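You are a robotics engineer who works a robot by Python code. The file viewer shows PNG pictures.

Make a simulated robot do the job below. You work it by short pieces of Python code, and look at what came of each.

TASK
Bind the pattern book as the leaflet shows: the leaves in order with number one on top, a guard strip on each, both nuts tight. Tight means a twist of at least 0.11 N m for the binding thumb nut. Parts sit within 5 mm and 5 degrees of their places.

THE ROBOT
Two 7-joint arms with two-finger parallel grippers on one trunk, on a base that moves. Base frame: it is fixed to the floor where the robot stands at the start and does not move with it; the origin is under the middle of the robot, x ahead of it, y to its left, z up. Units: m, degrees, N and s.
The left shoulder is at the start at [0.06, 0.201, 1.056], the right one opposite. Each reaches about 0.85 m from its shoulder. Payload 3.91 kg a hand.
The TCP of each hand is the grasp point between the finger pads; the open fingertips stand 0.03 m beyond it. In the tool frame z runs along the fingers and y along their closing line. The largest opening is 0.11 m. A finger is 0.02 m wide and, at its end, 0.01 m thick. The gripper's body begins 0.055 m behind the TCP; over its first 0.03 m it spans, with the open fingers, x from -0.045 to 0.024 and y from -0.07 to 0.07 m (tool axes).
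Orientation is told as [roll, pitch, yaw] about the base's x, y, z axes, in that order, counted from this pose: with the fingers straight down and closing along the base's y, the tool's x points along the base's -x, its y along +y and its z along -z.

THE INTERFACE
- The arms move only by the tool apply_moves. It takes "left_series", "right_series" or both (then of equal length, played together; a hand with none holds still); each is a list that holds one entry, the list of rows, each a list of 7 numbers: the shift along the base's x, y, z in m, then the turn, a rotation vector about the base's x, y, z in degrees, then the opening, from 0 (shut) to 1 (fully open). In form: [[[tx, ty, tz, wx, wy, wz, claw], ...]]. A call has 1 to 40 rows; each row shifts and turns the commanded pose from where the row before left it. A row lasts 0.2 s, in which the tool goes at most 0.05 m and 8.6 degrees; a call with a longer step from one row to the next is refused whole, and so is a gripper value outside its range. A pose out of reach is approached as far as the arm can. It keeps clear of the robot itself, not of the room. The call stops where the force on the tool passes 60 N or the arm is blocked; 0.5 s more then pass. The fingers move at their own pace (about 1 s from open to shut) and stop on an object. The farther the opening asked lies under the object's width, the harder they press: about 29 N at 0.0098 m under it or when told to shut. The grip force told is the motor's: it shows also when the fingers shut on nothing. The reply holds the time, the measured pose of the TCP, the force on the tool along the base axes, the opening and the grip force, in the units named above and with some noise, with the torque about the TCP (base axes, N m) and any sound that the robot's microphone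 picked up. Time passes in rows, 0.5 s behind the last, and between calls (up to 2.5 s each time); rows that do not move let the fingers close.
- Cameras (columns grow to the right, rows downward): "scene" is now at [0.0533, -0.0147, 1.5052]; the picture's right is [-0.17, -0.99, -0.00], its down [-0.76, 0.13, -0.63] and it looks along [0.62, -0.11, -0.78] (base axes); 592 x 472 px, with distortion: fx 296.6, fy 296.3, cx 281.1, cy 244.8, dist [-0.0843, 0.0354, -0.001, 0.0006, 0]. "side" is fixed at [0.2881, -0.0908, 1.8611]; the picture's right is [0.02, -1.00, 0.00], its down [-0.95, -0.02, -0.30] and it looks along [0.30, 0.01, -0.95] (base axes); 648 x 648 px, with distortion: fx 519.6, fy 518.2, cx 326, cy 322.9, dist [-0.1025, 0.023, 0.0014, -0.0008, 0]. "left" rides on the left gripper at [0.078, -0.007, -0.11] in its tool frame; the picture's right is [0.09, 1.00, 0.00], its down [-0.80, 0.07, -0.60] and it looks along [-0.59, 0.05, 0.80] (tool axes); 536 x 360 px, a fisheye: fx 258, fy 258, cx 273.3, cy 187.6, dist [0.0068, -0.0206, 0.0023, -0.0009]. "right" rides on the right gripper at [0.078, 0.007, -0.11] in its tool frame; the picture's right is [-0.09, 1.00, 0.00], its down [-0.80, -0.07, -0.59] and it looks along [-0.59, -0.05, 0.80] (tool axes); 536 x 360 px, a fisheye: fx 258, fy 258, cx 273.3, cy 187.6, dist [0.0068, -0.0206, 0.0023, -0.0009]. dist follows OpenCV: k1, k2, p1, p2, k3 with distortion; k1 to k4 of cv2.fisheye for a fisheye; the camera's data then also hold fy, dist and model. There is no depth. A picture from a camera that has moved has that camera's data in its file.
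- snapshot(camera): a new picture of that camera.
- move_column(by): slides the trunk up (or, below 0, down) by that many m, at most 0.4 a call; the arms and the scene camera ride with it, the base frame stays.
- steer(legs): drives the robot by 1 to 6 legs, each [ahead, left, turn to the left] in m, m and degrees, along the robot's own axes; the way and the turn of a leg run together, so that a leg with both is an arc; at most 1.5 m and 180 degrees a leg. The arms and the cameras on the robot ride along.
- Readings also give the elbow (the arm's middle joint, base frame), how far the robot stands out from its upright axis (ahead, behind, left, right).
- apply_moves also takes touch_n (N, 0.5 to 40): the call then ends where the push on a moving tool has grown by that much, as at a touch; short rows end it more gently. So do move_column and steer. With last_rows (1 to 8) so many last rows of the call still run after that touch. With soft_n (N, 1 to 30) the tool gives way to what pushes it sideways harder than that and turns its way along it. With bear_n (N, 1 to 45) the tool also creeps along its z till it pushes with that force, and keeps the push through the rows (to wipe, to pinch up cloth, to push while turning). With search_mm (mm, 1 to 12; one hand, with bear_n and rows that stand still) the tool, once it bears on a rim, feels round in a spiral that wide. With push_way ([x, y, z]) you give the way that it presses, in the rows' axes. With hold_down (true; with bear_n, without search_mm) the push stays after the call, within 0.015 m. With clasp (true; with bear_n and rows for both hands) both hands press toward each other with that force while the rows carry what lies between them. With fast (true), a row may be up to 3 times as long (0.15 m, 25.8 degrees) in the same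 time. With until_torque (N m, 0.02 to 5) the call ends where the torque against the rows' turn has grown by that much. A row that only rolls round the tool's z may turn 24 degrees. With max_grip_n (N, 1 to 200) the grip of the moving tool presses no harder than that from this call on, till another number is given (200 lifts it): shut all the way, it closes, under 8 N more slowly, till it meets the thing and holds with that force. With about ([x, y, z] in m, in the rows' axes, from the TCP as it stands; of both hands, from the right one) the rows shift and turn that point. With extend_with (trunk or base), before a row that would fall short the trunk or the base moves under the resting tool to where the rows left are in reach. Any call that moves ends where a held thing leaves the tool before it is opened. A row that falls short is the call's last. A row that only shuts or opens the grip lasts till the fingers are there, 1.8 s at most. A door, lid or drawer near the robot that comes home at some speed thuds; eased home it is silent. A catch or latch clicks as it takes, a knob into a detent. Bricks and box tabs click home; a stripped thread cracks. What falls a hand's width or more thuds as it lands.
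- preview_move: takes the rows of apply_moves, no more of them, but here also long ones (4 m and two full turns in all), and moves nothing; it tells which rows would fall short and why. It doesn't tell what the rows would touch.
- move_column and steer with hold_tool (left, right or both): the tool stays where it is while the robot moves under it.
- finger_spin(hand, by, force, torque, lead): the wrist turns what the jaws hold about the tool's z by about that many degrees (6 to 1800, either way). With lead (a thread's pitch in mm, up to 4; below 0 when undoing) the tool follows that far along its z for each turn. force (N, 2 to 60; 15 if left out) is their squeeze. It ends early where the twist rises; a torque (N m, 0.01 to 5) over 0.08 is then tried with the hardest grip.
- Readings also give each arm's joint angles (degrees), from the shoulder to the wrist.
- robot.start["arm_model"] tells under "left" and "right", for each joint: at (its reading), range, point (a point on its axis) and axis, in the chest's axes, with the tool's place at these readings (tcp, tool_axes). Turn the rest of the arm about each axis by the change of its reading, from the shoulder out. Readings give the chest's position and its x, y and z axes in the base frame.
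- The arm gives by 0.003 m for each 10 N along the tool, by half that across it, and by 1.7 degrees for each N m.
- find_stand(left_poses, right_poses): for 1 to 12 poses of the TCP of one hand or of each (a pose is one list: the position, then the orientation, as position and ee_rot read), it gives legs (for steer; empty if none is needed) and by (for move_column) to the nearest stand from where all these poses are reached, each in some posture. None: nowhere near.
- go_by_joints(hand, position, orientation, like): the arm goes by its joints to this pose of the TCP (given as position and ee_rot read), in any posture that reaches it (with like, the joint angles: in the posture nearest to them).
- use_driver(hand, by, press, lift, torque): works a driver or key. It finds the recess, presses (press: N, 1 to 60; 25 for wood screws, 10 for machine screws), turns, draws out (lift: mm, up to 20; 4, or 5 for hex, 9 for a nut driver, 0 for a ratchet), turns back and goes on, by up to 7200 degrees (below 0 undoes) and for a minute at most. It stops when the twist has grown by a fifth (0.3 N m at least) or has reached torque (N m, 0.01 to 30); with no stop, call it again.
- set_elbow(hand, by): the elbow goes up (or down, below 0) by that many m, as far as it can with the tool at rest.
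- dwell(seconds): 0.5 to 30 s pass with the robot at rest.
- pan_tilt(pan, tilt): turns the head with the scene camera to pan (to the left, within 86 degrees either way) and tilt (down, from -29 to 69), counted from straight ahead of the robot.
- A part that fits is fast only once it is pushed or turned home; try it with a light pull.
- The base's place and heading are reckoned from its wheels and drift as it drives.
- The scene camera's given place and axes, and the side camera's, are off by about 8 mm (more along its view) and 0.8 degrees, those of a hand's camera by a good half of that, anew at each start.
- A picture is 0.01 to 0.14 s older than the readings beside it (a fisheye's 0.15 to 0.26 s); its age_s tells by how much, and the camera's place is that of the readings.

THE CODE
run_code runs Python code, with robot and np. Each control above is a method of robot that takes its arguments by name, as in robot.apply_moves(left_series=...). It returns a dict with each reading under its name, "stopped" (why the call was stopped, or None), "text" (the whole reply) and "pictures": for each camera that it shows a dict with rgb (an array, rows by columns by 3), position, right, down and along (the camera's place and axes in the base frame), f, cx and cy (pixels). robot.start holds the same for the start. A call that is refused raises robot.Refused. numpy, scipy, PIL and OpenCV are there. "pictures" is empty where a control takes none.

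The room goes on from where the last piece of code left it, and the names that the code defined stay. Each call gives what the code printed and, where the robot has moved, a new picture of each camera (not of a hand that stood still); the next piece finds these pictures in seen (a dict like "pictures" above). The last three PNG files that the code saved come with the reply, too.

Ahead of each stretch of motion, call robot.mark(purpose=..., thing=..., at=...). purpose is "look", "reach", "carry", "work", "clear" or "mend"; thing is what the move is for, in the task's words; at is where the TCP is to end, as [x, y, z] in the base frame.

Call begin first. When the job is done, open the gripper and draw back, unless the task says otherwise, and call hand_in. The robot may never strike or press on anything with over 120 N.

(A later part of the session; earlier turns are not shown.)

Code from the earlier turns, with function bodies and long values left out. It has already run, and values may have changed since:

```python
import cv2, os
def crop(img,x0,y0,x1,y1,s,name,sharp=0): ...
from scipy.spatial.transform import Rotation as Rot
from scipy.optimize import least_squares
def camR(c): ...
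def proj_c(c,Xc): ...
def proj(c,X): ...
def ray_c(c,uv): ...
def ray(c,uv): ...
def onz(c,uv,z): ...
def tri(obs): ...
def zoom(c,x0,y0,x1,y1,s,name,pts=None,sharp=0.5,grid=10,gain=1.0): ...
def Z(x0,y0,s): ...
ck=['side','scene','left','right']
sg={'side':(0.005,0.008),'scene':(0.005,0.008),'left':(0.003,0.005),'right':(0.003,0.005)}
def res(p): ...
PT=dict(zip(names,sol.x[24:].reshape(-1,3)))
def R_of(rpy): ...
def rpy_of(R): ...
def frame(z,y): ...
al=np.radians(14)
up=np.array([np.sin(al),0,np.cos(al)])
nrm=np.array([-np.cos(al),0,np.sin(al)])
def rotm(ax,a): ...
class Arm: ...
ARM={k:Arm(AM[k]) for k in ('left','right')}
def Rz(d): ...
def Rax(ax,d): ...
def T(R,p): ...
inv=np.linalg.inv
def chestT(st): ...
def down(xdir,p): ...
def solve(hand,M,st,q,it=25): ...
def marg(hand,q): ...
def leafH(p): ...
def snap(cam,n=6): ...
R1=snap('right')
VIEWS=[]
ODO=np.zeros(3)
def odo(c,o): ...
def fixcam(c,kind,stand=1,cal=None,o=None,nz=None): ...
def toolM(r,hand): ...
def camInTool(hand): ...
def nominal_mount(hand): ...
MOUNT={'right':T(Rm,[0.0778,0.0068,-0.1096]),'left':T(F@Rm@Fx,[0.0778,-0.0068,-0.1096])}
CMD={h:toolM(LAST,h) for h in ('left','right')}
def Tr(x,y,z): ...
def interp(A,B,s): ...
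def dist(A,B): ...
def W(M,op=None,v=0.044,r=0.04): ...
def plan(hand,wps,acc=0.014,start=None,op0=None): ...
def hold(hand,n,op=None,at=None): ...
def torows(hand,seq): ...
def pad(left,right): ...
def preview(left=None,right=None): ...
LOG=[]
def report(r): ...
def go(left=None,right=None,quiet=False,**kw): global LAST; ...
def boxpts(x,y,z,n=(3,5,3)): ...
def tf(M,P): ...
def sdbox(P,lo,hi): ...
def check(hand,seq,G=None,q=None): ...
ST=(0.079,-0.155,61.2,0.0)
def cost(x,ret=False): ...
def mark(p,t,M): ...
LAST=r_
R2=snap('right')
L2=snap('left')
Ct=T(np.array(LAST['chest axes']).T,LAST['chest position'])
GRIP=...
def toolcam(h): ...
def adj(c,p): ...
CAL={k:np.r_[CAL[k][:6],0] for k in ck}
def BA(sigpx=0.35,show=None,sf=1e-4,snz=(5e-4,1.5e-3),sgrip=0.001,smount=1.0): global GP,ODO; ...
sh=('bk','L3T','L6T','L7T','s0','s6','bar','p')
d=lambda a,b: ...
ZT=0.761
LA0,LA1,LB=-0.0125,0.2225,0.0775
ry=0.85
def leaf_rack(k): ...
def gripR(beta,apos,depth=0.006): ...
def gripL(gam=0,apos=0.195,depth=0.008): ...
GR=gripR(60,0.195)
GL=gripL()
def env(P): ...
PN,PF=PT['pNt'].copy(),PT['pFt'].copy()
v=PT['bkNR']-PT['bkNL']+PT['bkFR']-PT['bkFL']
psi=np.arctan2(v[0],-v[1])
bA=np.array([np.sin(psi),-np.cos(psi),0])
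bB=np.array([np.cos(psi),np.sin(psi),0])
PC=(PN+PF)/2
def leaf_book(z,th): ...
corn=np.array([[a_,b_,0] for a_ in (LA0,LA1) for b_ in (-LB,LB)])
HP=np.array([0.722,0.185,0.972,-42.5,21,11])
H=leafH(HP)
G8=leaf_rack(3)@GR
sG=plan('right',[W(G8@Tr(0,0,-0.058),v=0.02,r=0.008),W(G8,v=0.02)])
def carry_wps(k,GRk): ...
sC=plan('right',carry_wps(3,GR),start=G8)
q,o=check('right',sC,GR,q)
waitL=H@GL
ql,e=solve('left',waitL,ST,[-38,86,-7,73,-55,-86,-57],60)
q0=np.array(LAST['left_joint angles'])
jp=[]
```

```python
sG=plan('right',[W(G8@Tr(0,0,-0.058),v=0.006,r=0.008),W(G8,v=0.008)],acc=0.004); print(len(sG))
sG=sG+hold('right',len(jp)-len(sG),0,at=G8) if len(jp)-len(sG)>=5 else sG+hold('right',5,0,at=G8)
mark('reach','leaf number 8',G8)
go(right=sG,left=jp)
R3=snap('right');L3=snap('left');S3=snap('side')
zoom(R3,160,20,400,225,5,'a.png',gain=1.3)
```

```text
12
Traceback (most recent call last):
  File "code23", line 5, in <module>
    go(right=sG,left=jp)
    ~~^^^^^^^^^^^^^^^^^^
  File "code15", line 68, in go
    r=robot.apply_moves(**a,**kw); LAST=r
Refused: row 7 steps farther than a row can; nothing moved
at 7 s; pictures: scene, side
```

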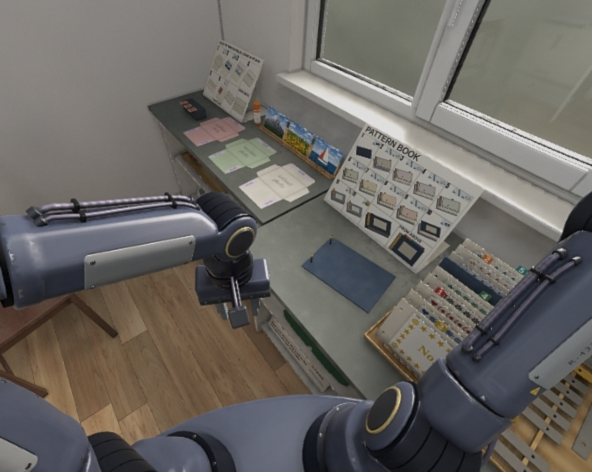

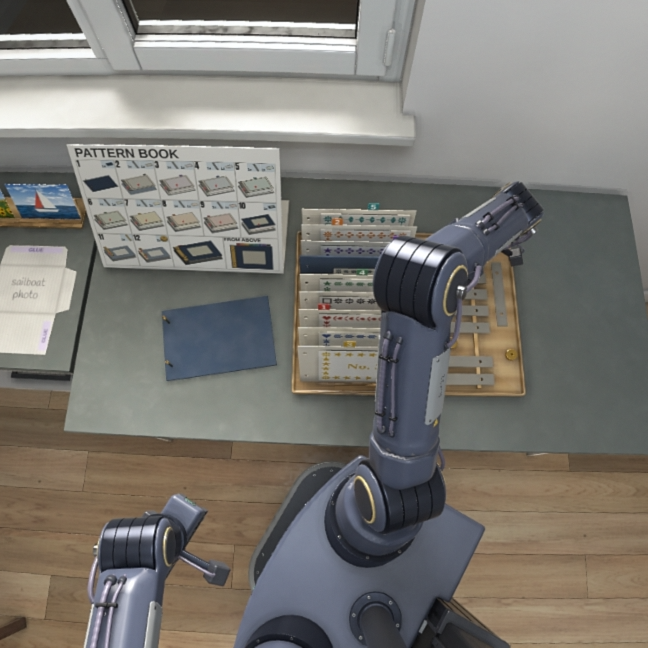

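```python
wp=[]
for s in np.linspace(0,1,16)[1:]:
    t,R,P,A=ARM['left'].fk(q0+(ql-q0)*s); wp.append(W(Ct@T(R,t),0.4,r=0))
wp[-1]=W(waitL,0.4)
jp=plan('left',wp); rr_=np.array(torows('left',jp)); print(len(jp),np.linalg.norm(rr_[:,:3],axis=1).max(),np.linalg.norm(rr_[:,3:6],axis=1).max())
p_=preview(left=jp)
sG=plan('right',[W(G8@Tr(0,0,-0.058),v=0.004,r=0.008),W(G8,v=0.005)],acc=0.003); print(len(sG))
sG=sG+hold('right',max(5,len(jp)-len(sG)),0,at=G8)
if 'every row' in p_['text']:
    mark('reach','leaf number 8',G8)
    go(right=sG,left=jp)
    R3=snap('right');L3=snap('left');S3=snap('side')
    zoom(R3,160,20,400,225,5,'a.png',gain=1.3)
```

```text
28 0.02795968816847739 7.479690613938505
every row is in reach
18
left [0.5522, 0.063, 0.9837] err mm [-1.9 -1.3  1.6] deg [-0.1   0.27 -0.03] F [0.4, -0.4, 0.6] T [0.01, 0.02, -0.01] open 0.0442 0.1 q [-37, 82, -4, 77, -57, -83, -58]
right [0.6456, -0.2345, 0.9158] err mm [-2.6 -0.9  1.4] deg [-0.18  0.32 -0.23] F [0.8, -0.9, 0.4] T [-0.01, -0.01, 0.02] open 0.0029 29.3 q [36, 31, -59, 98, 46, 80, -137]
t 13.1 chest [0.0793, -0.1544, 1.0563] stopped: None ["left joints allow a turn about the tool's z of: [150.0, -230.0]", "right joints allow a turn about the tool's z of: [320.0, -40.0]"]
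at 13 s; pictures: scene, right, left, side, a.png
```

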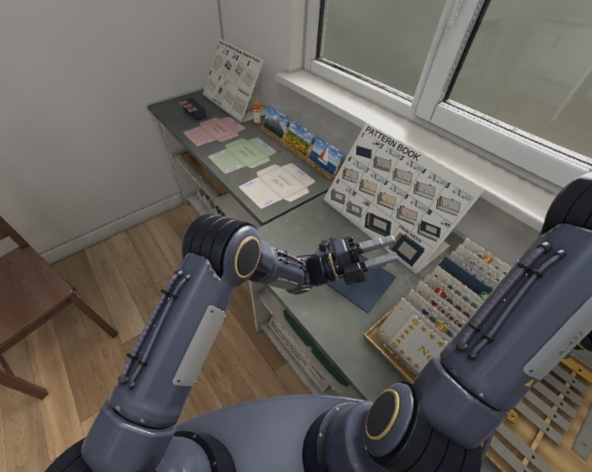

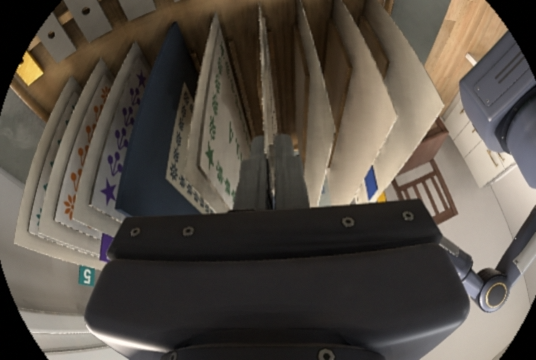

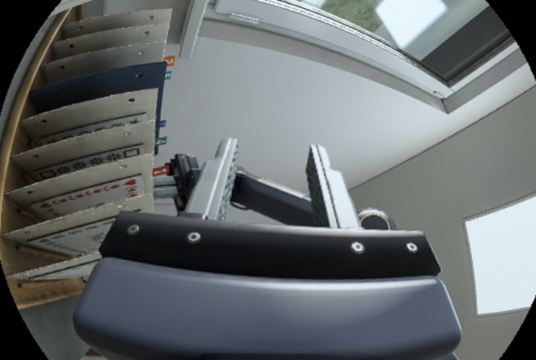

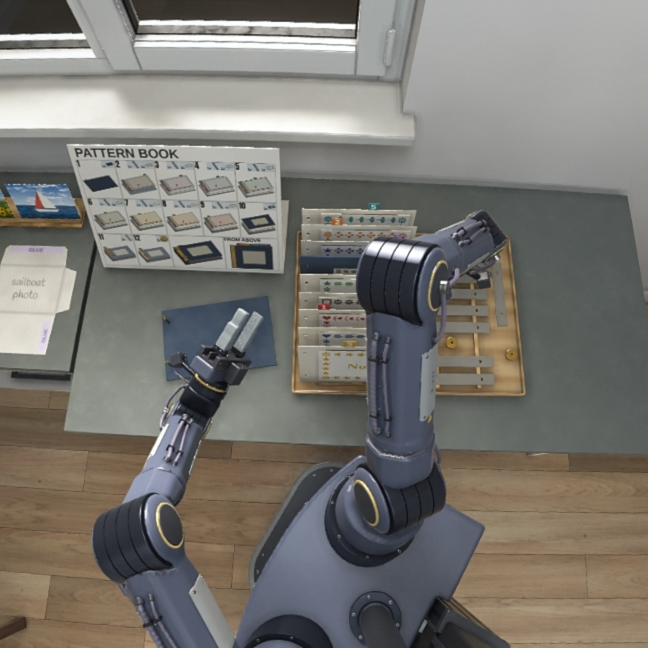

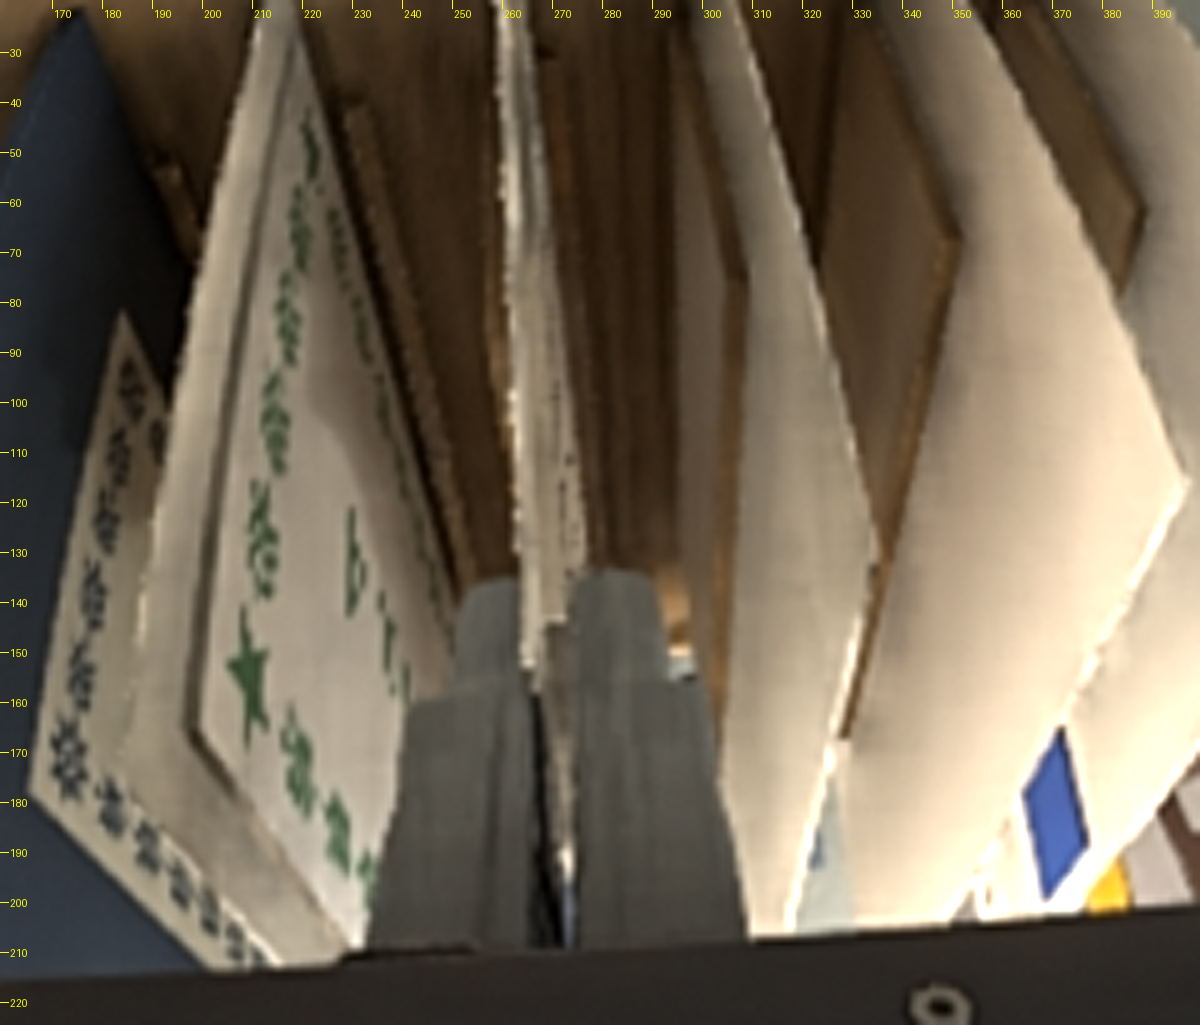

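```python
def camtool(c,h): return T(camR(c).T,c['position'])@inv(MOUNT[h])
def perr(M,C): return np.r_[(M[:3,3]-C[:3,3])*1000,Rot.from_matrix(M[:3,:3]@C[:3,:3].T).as_rotvec(degrees=True)]
OFF={}
for h,cs in (('right',(R2,R3)),('left',(L2,L3))):
    e=[]
    for (t,cm,rd),c in zip(LOG,cs): e+= [perr(toolM(rd,h),cm[h]),perr(camtool(c,h),cm[h])]
    print(h,np.array(e).round(2),sep='\n'); OFF[h]=np.mean(e,0)
def shiftM(M,e): return T(Rot.from_rotvec(e[3:],degrees=True).as_matrix()@M[:3,:3],M[:3,3]+np.array(e[:3])/1000)
for h in OFF: CMD[h]=shiftM(CMD[h],OFF[h])
# the leaf turned with the pads; keep its in-plane place
d_=inv(G8)@CMD['right']; print(d_)
GR8=GR.copy(); GR8[:2,3]=(inv(leaf_rack(3))@CMD['right'])[:2,3]; print(GR8[:3,3]-GR[:3,3])
sC=plan('right',carry_wps(3,GR8))
p_=preview(right=sC)
mark('carry','leaf number 8',sC[-1][0])
go(right=sC,left=plan('left',[W(H@GL)]))
R4=snap('right');L4=snap('left');S4=snap('side')
zoom(L4,130,20,420,235,4,'a.png')
zoom(S4,140,180,400,400,5,'b.png')
zoom(R4,130,0,420,225,4,'c.png')
```

```text
right
[[-0.32 -1.77  1.21 -0.11  0.14  0.12]
 [ 0.66 -0.34  1.72 -0.05  0.15  0.16]
 [-2.64 -0.9   1.37 -0.18  0.32 -0.23]
 [-1.7  -0.72  0.54 -0.23  0.3  -0.28]]
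left
[[-1.6  -1.5   0.5  -0.08  0.27  0.1 ]
 [-0.47 -0.06  1.15 -0.11  0.13 -0.04]
 [-1.94 -1.27  1.6  -0.1   0.27 -0.03]
 [-0.34 -0.29  1.   -0.06  0.27 -0.1 ]]
[[ 1.     -0.0034  0.0021  0.0003]
 [ 0.0034  1.      0.0027  0.0013]
 [-0.0021 -0.0027  1.     -0.0013]
 [ 0.      0.      0.      1.    ]]
[0.0009 0.0009 0.    ]
every row is in reach
left [0.5552, 0.0641, 0.9819] err mm [ 1.1 -0.2 -0.2] deg [-0.07 -0.37 -0.14] F [-0.4, -0.2, 0.1] T [-0.02, 0.01, -0.03] open 0.0442 0.0 q [-37, 83, -4, 76, -57, -83, -58]
right [0.7197, -0.0354, 1.0551] err mm [-0.1  1.5 -1.1] deg [ 0.03  0.05 -0.04] F [0.3, 0.0, -0.1] T [-0.03, 0.0, -0.02] open 0.0029 28.5 q [36, 32, -37, 74, 64, 105, -43]
t 16.9 chest [0.0794, -0.1542, 1.0561] stopped: None ["left joints allow a turn about the tool's z of: [150.0, -230.0]", "right joints allow a turn about the tool's z of: [210.0, -130.0]"]
at 17 s; pictures: scene, right, side, a.png, b.png, c.png
```

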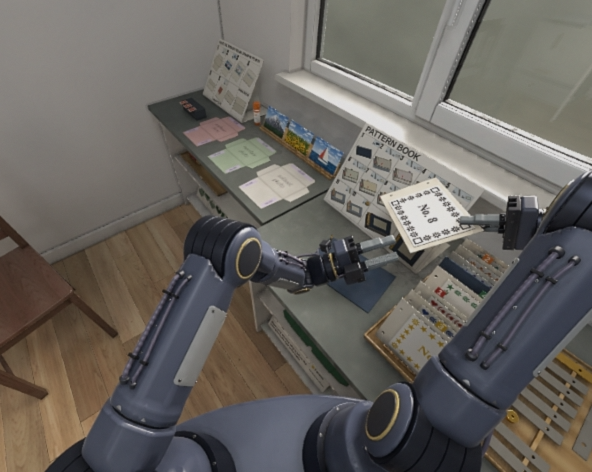

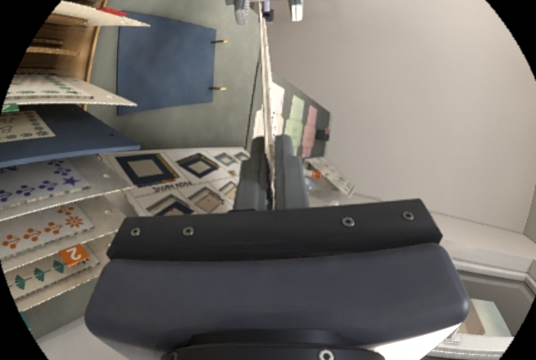

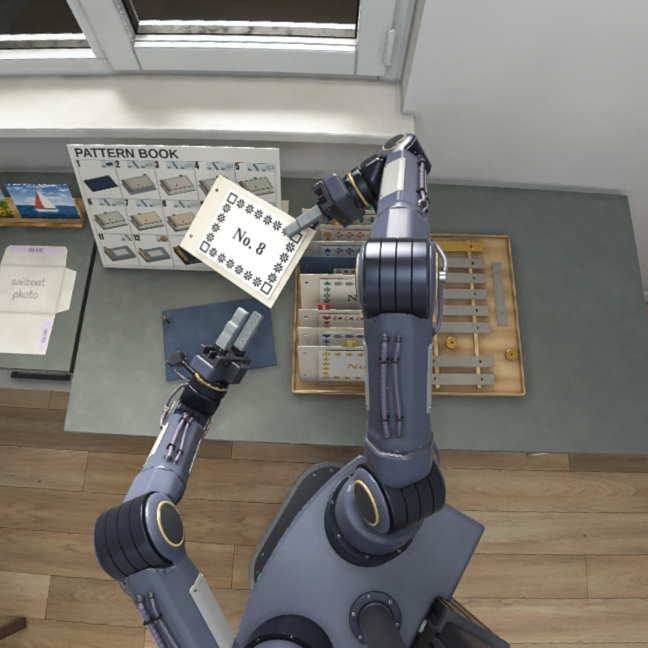

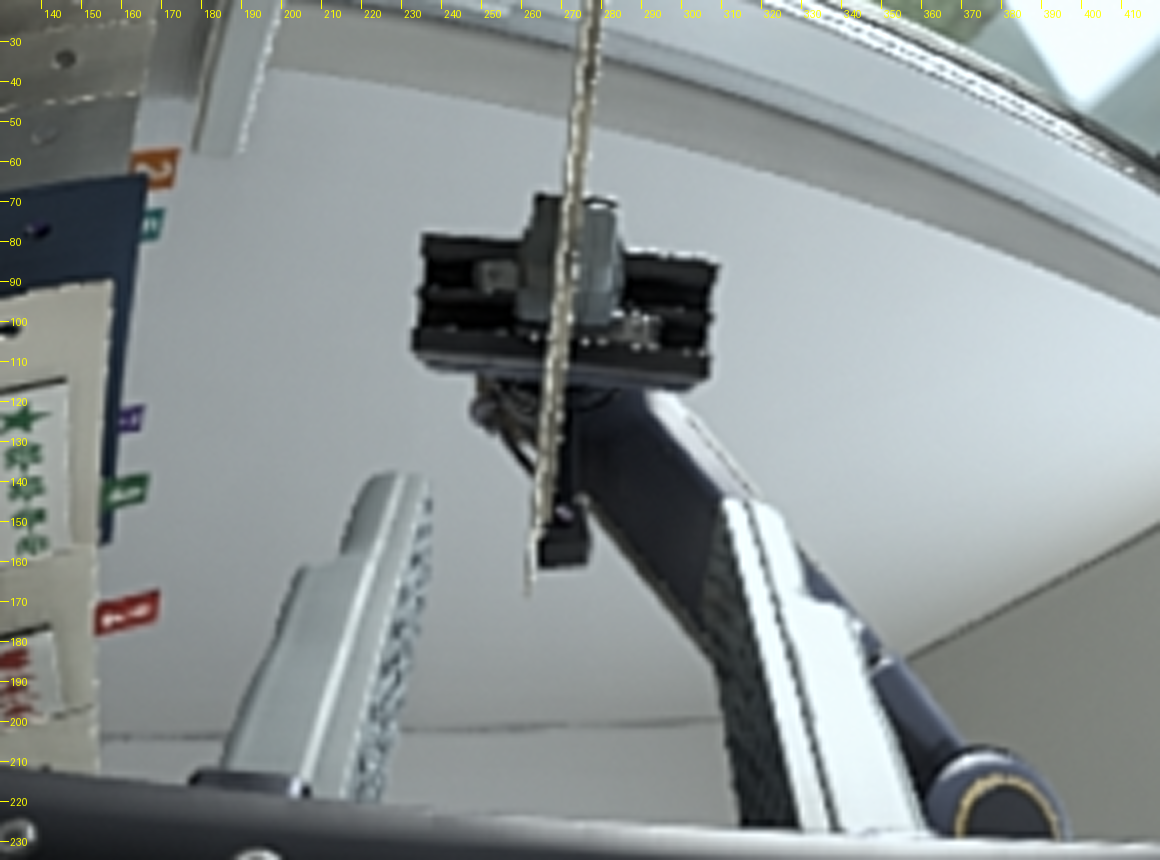

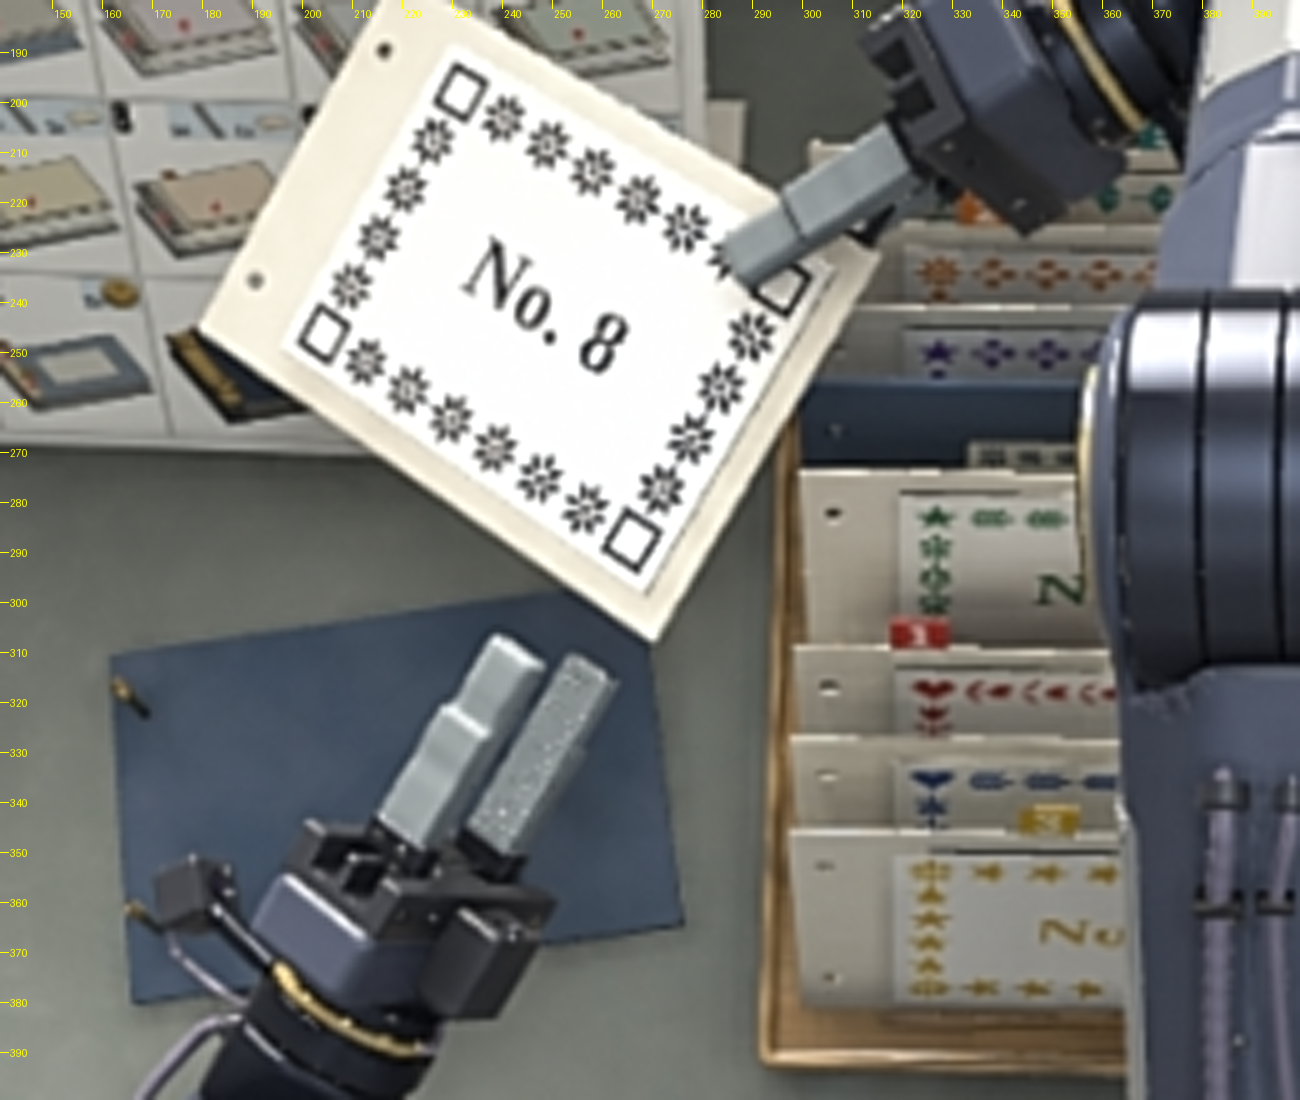

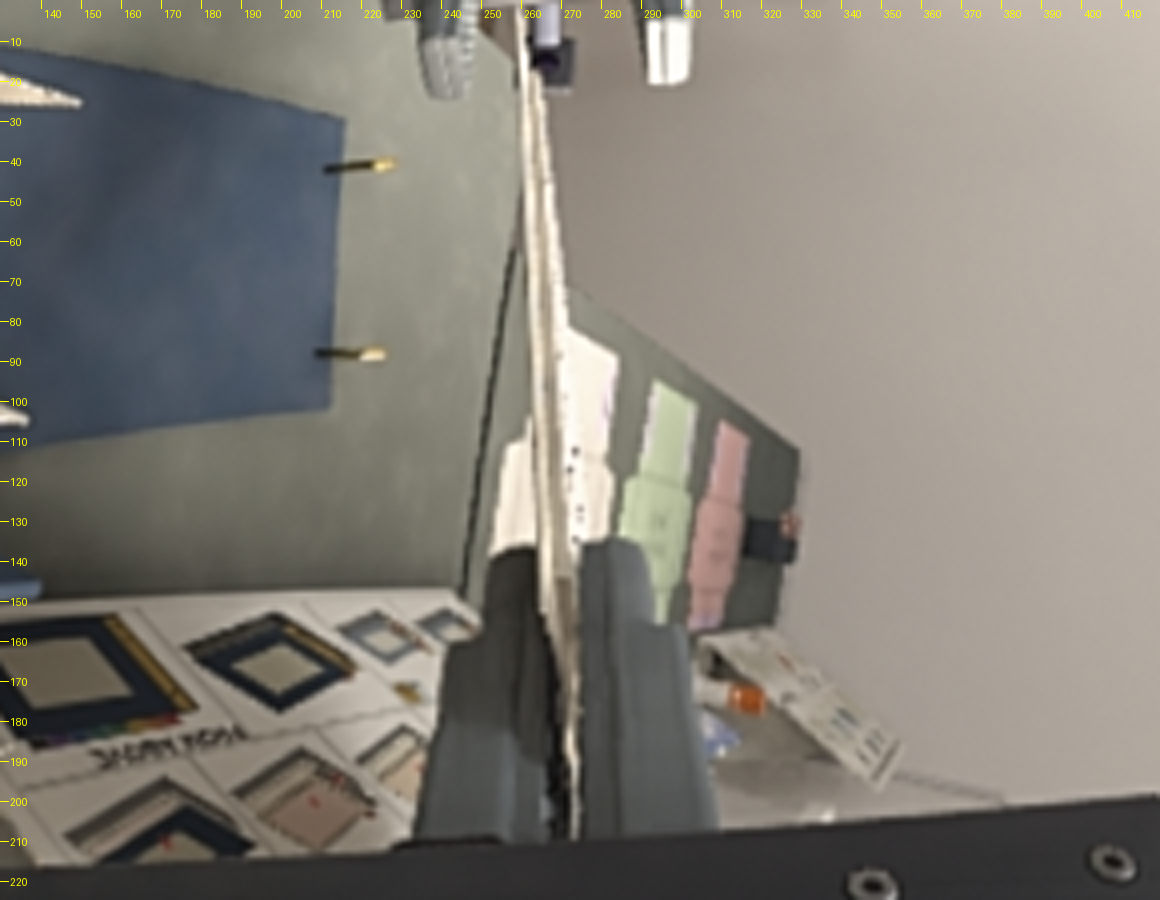

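```python
def tcam(h): return adj(toolcam(h),CAL[h])
tc=tcam('right'); print(tc['position'])
for x in (-0.05,-0.04,-0.035,-0.03,0.05,0.06,0.07): print(x,proj(tc,[x,0,0.026]),proj(tc,[x,0,0.036]))
# bottom edge of the leaf in the left tool frame
tl=tcam('left'); l=Z(130,20,4)
for uv in (l(593,10),l(561,300),l(541,520)):
    v=ray(tl,uv)[0]; print(tl['position']+v*(0.057-tl['position'][2])/v[2])
Hh=H@Tr(0,0,0.003)@GR8
mark('carry','leaf number 8',Hh)
sR=plan('right',[W(Hh,v=0.025)],acc=0.01)
sL=hold('left',len(sR)-1,0.4)+hold('left',5,0)
go(right=sR,left=sL)
R5=snap('right');L5=snap('left');S5=snap('side')
zoom(L5,130,0,420,235,4,'a.png')
zoom(S5,140,180,400,400,5,'b.png')
```

```text
[ 0.0794  0.0074 -0.1187]
-0.05 [[277.9403 210.4049]] [[277.7723 201.8749]]
-0.04 [[276.9596 200.2021]] [[276.8219 191.7952]]
-0.035 [[276.4427 194.8355]] [[276.3227 186.5139]]
-0.03 [[275.9074 189.2859]] [[275.8069 181.0673]]
0.05 [[264.675   74.5951]] [[265.2083  71.2725]]
0.06 [[262.9593  57.3814]] [[263.6141  55.1146]]
0.07 [[261.2069  39.8897]] [[261.9876  38.7325]]
[ 0.0811 -0.0041  0.057 ]
[ 0.0314 -0.0048  0.057 ]
[-0.0115 -0.005   0.057 ]
left [0.5549, 0.0639, 0.9824] err mm [ 0.8 -0.4  0.3] deg [-0.32 -0.55  0.01] F [-0.7, 2.0, 1.4] T [-0.1, -0.2, 0.07] open 0.0027 28.6 q [-37, 83, -4, 76, -57, -84, -58]
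right [0.668, -0.0046, 1.0341] err mm [ 0.3 -0.9 -1.5] deg [-0.19  0.05 -0.04] F [1.0, -0.4, -2.0] T [-0.11, -0.02, -0.01] open 0.0029 29.1 q [30, 27, -36, 88, 62, 95, -48]
t 19.0 chest [0.0793, -0.1541, 1.0561] stopped: None ['left_mean force: [-0.45, 0.61, 1.0]', 'right_mean force: [0.84, -0.87, -1.36]', "left joints allow a turn about the tool's z of: [150.0, -230.0]", "right joints allow a turn about the tool's z of: [220.0, -130.0]"]
at 19 s; pictures: scene, right, left, side, a.png, b.png
```

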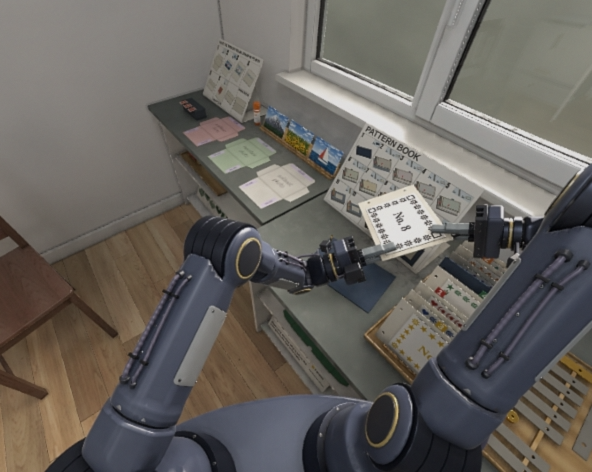

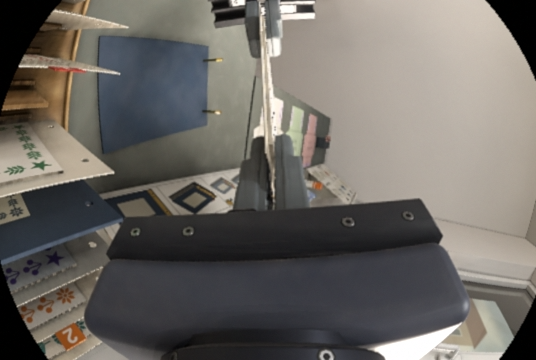

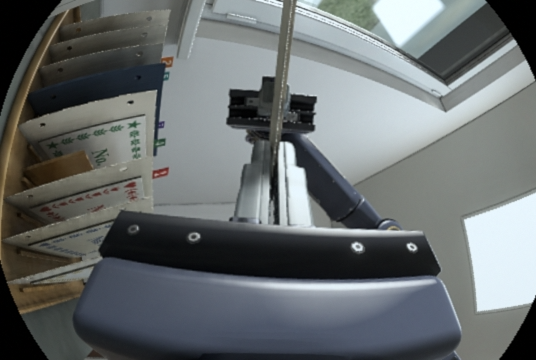

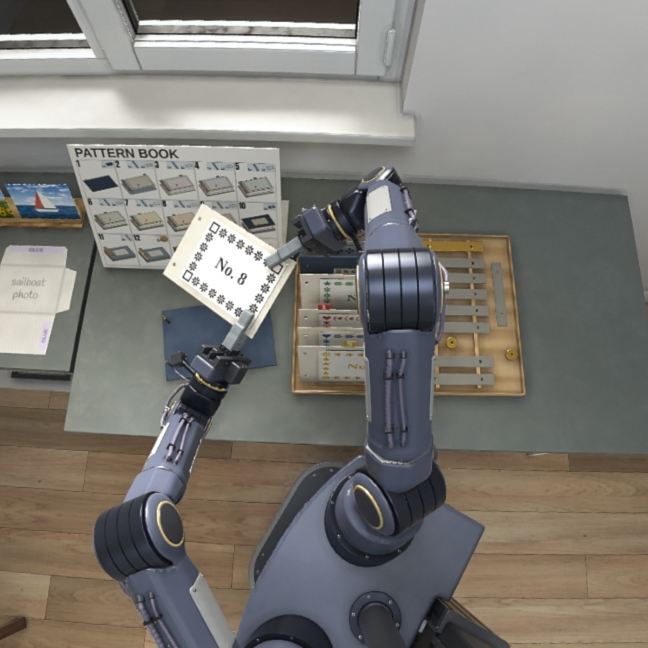

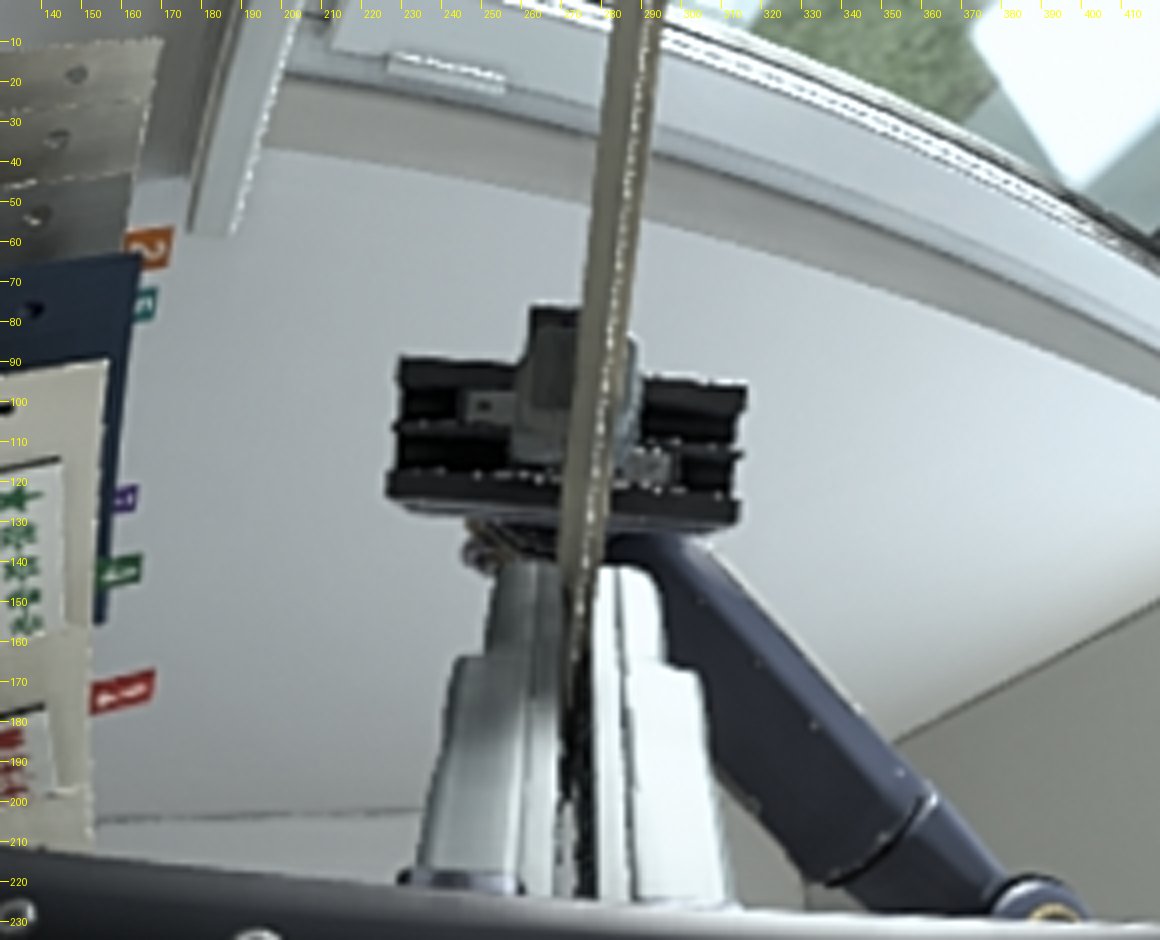

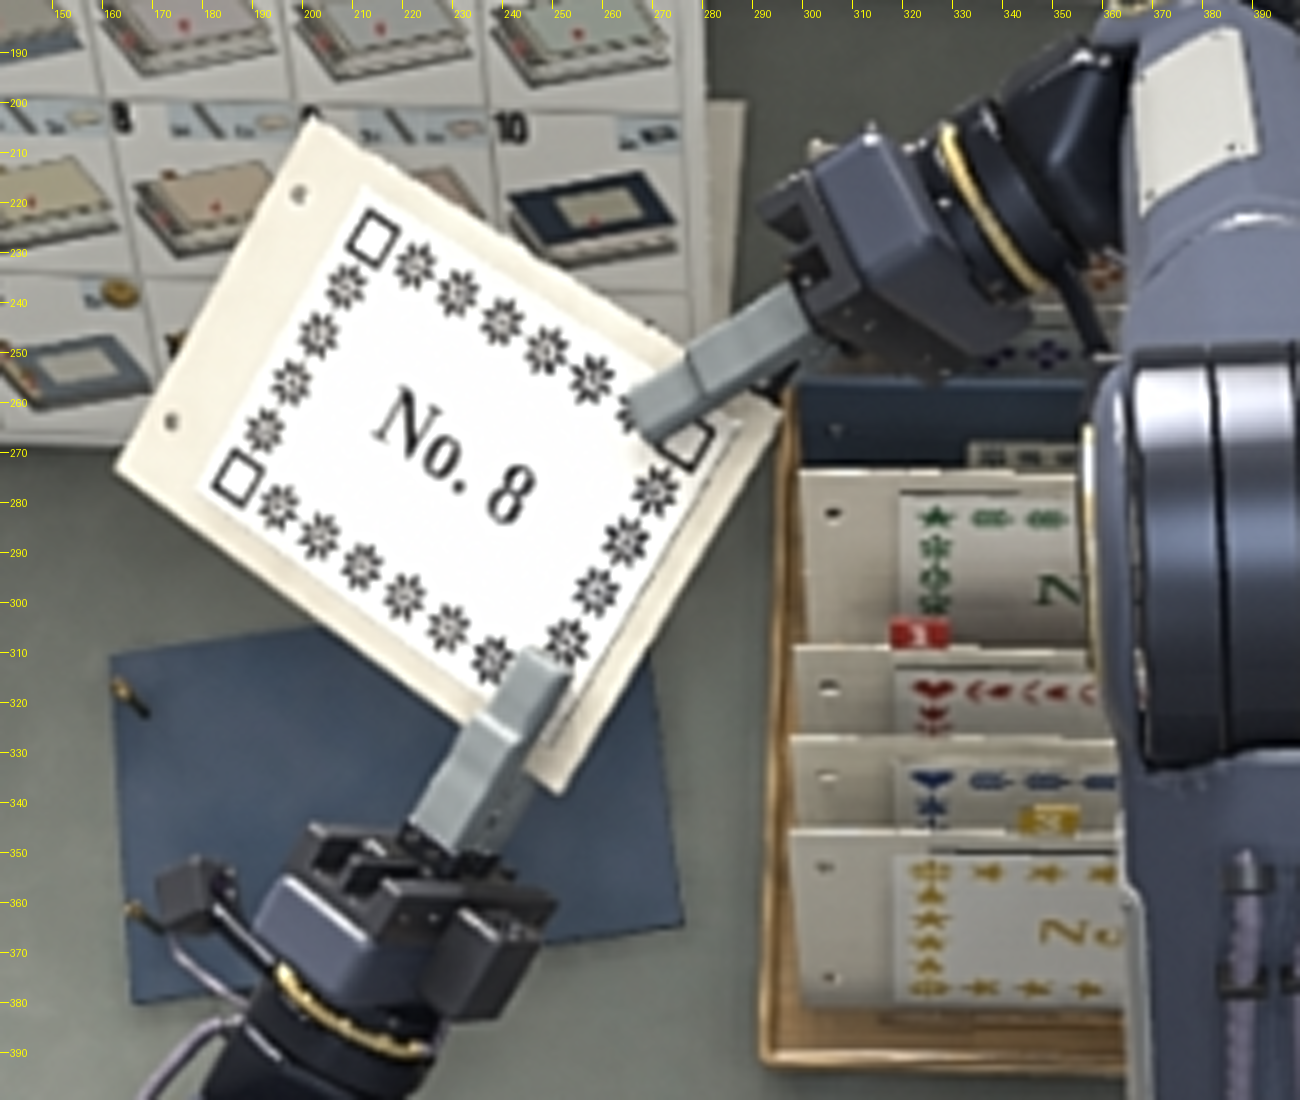

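```python
def gray(c): return cv2.cvtColor(np.clip(c['f32'],0,255).astype(np.uint8),cv2.COLOR_RGB2GRAY)
def relrot(c1,c2,mask):
    g1,g2=gray(c1),gray(c2); p=cv2.goodFeaturesToTrack(g1,150,0.02,5,mask=mask)
    p2,st,_=cv2.calcOpticalFlowPyrLK(g1,g2,p,None,winSize=(11,11),maxLevel=1); p=p[st[:,0]==1,0];p2=p2[st[:,0]==1,0]
    v1,v2=ray_c(c1,p),ray_c(c1,p2)
    s=least_squares(lambda w:(v2@Rot.from_rotvec(w).as_matrix().T-v1).ravel()*258,np.zeros(3),loss='cauchy',f_scale=0.2)
    return np.degrees(camR(c1).T@s.x),Rot.from_matrix(camR(c2).T@camR(c1)).as_rotvec(degrees=True)
m=np.zeros((360,536),np.uint8); m[5:110,310:480]=255; m[150:330,455:520]=255; m[5:55,175:250]=255
print(relrot(L3,L4,m),relrot(L4,L5,m),OFF['left'])
zoom(R4,110,0,240,125,10,'a.png'); zoom(R5,90,25,235,160,9,'b.png'); zoom(R5,195,45,230,125,16,'c.png',grid=5)
```

```text
(array([ 0.0494, -0.4023,  0.0686]), array([-0.0293, -0.5774, -0.0857])) (array([-0.2224, -0.1778,  0.0364]), array([-0.1983, -0.1672,  0.1707])) [-1.0872 -0.7777  1.0604 -0.0894  0.2342 -0.0162]
at 19 s; pictures: a.png, b.png, c.png
```

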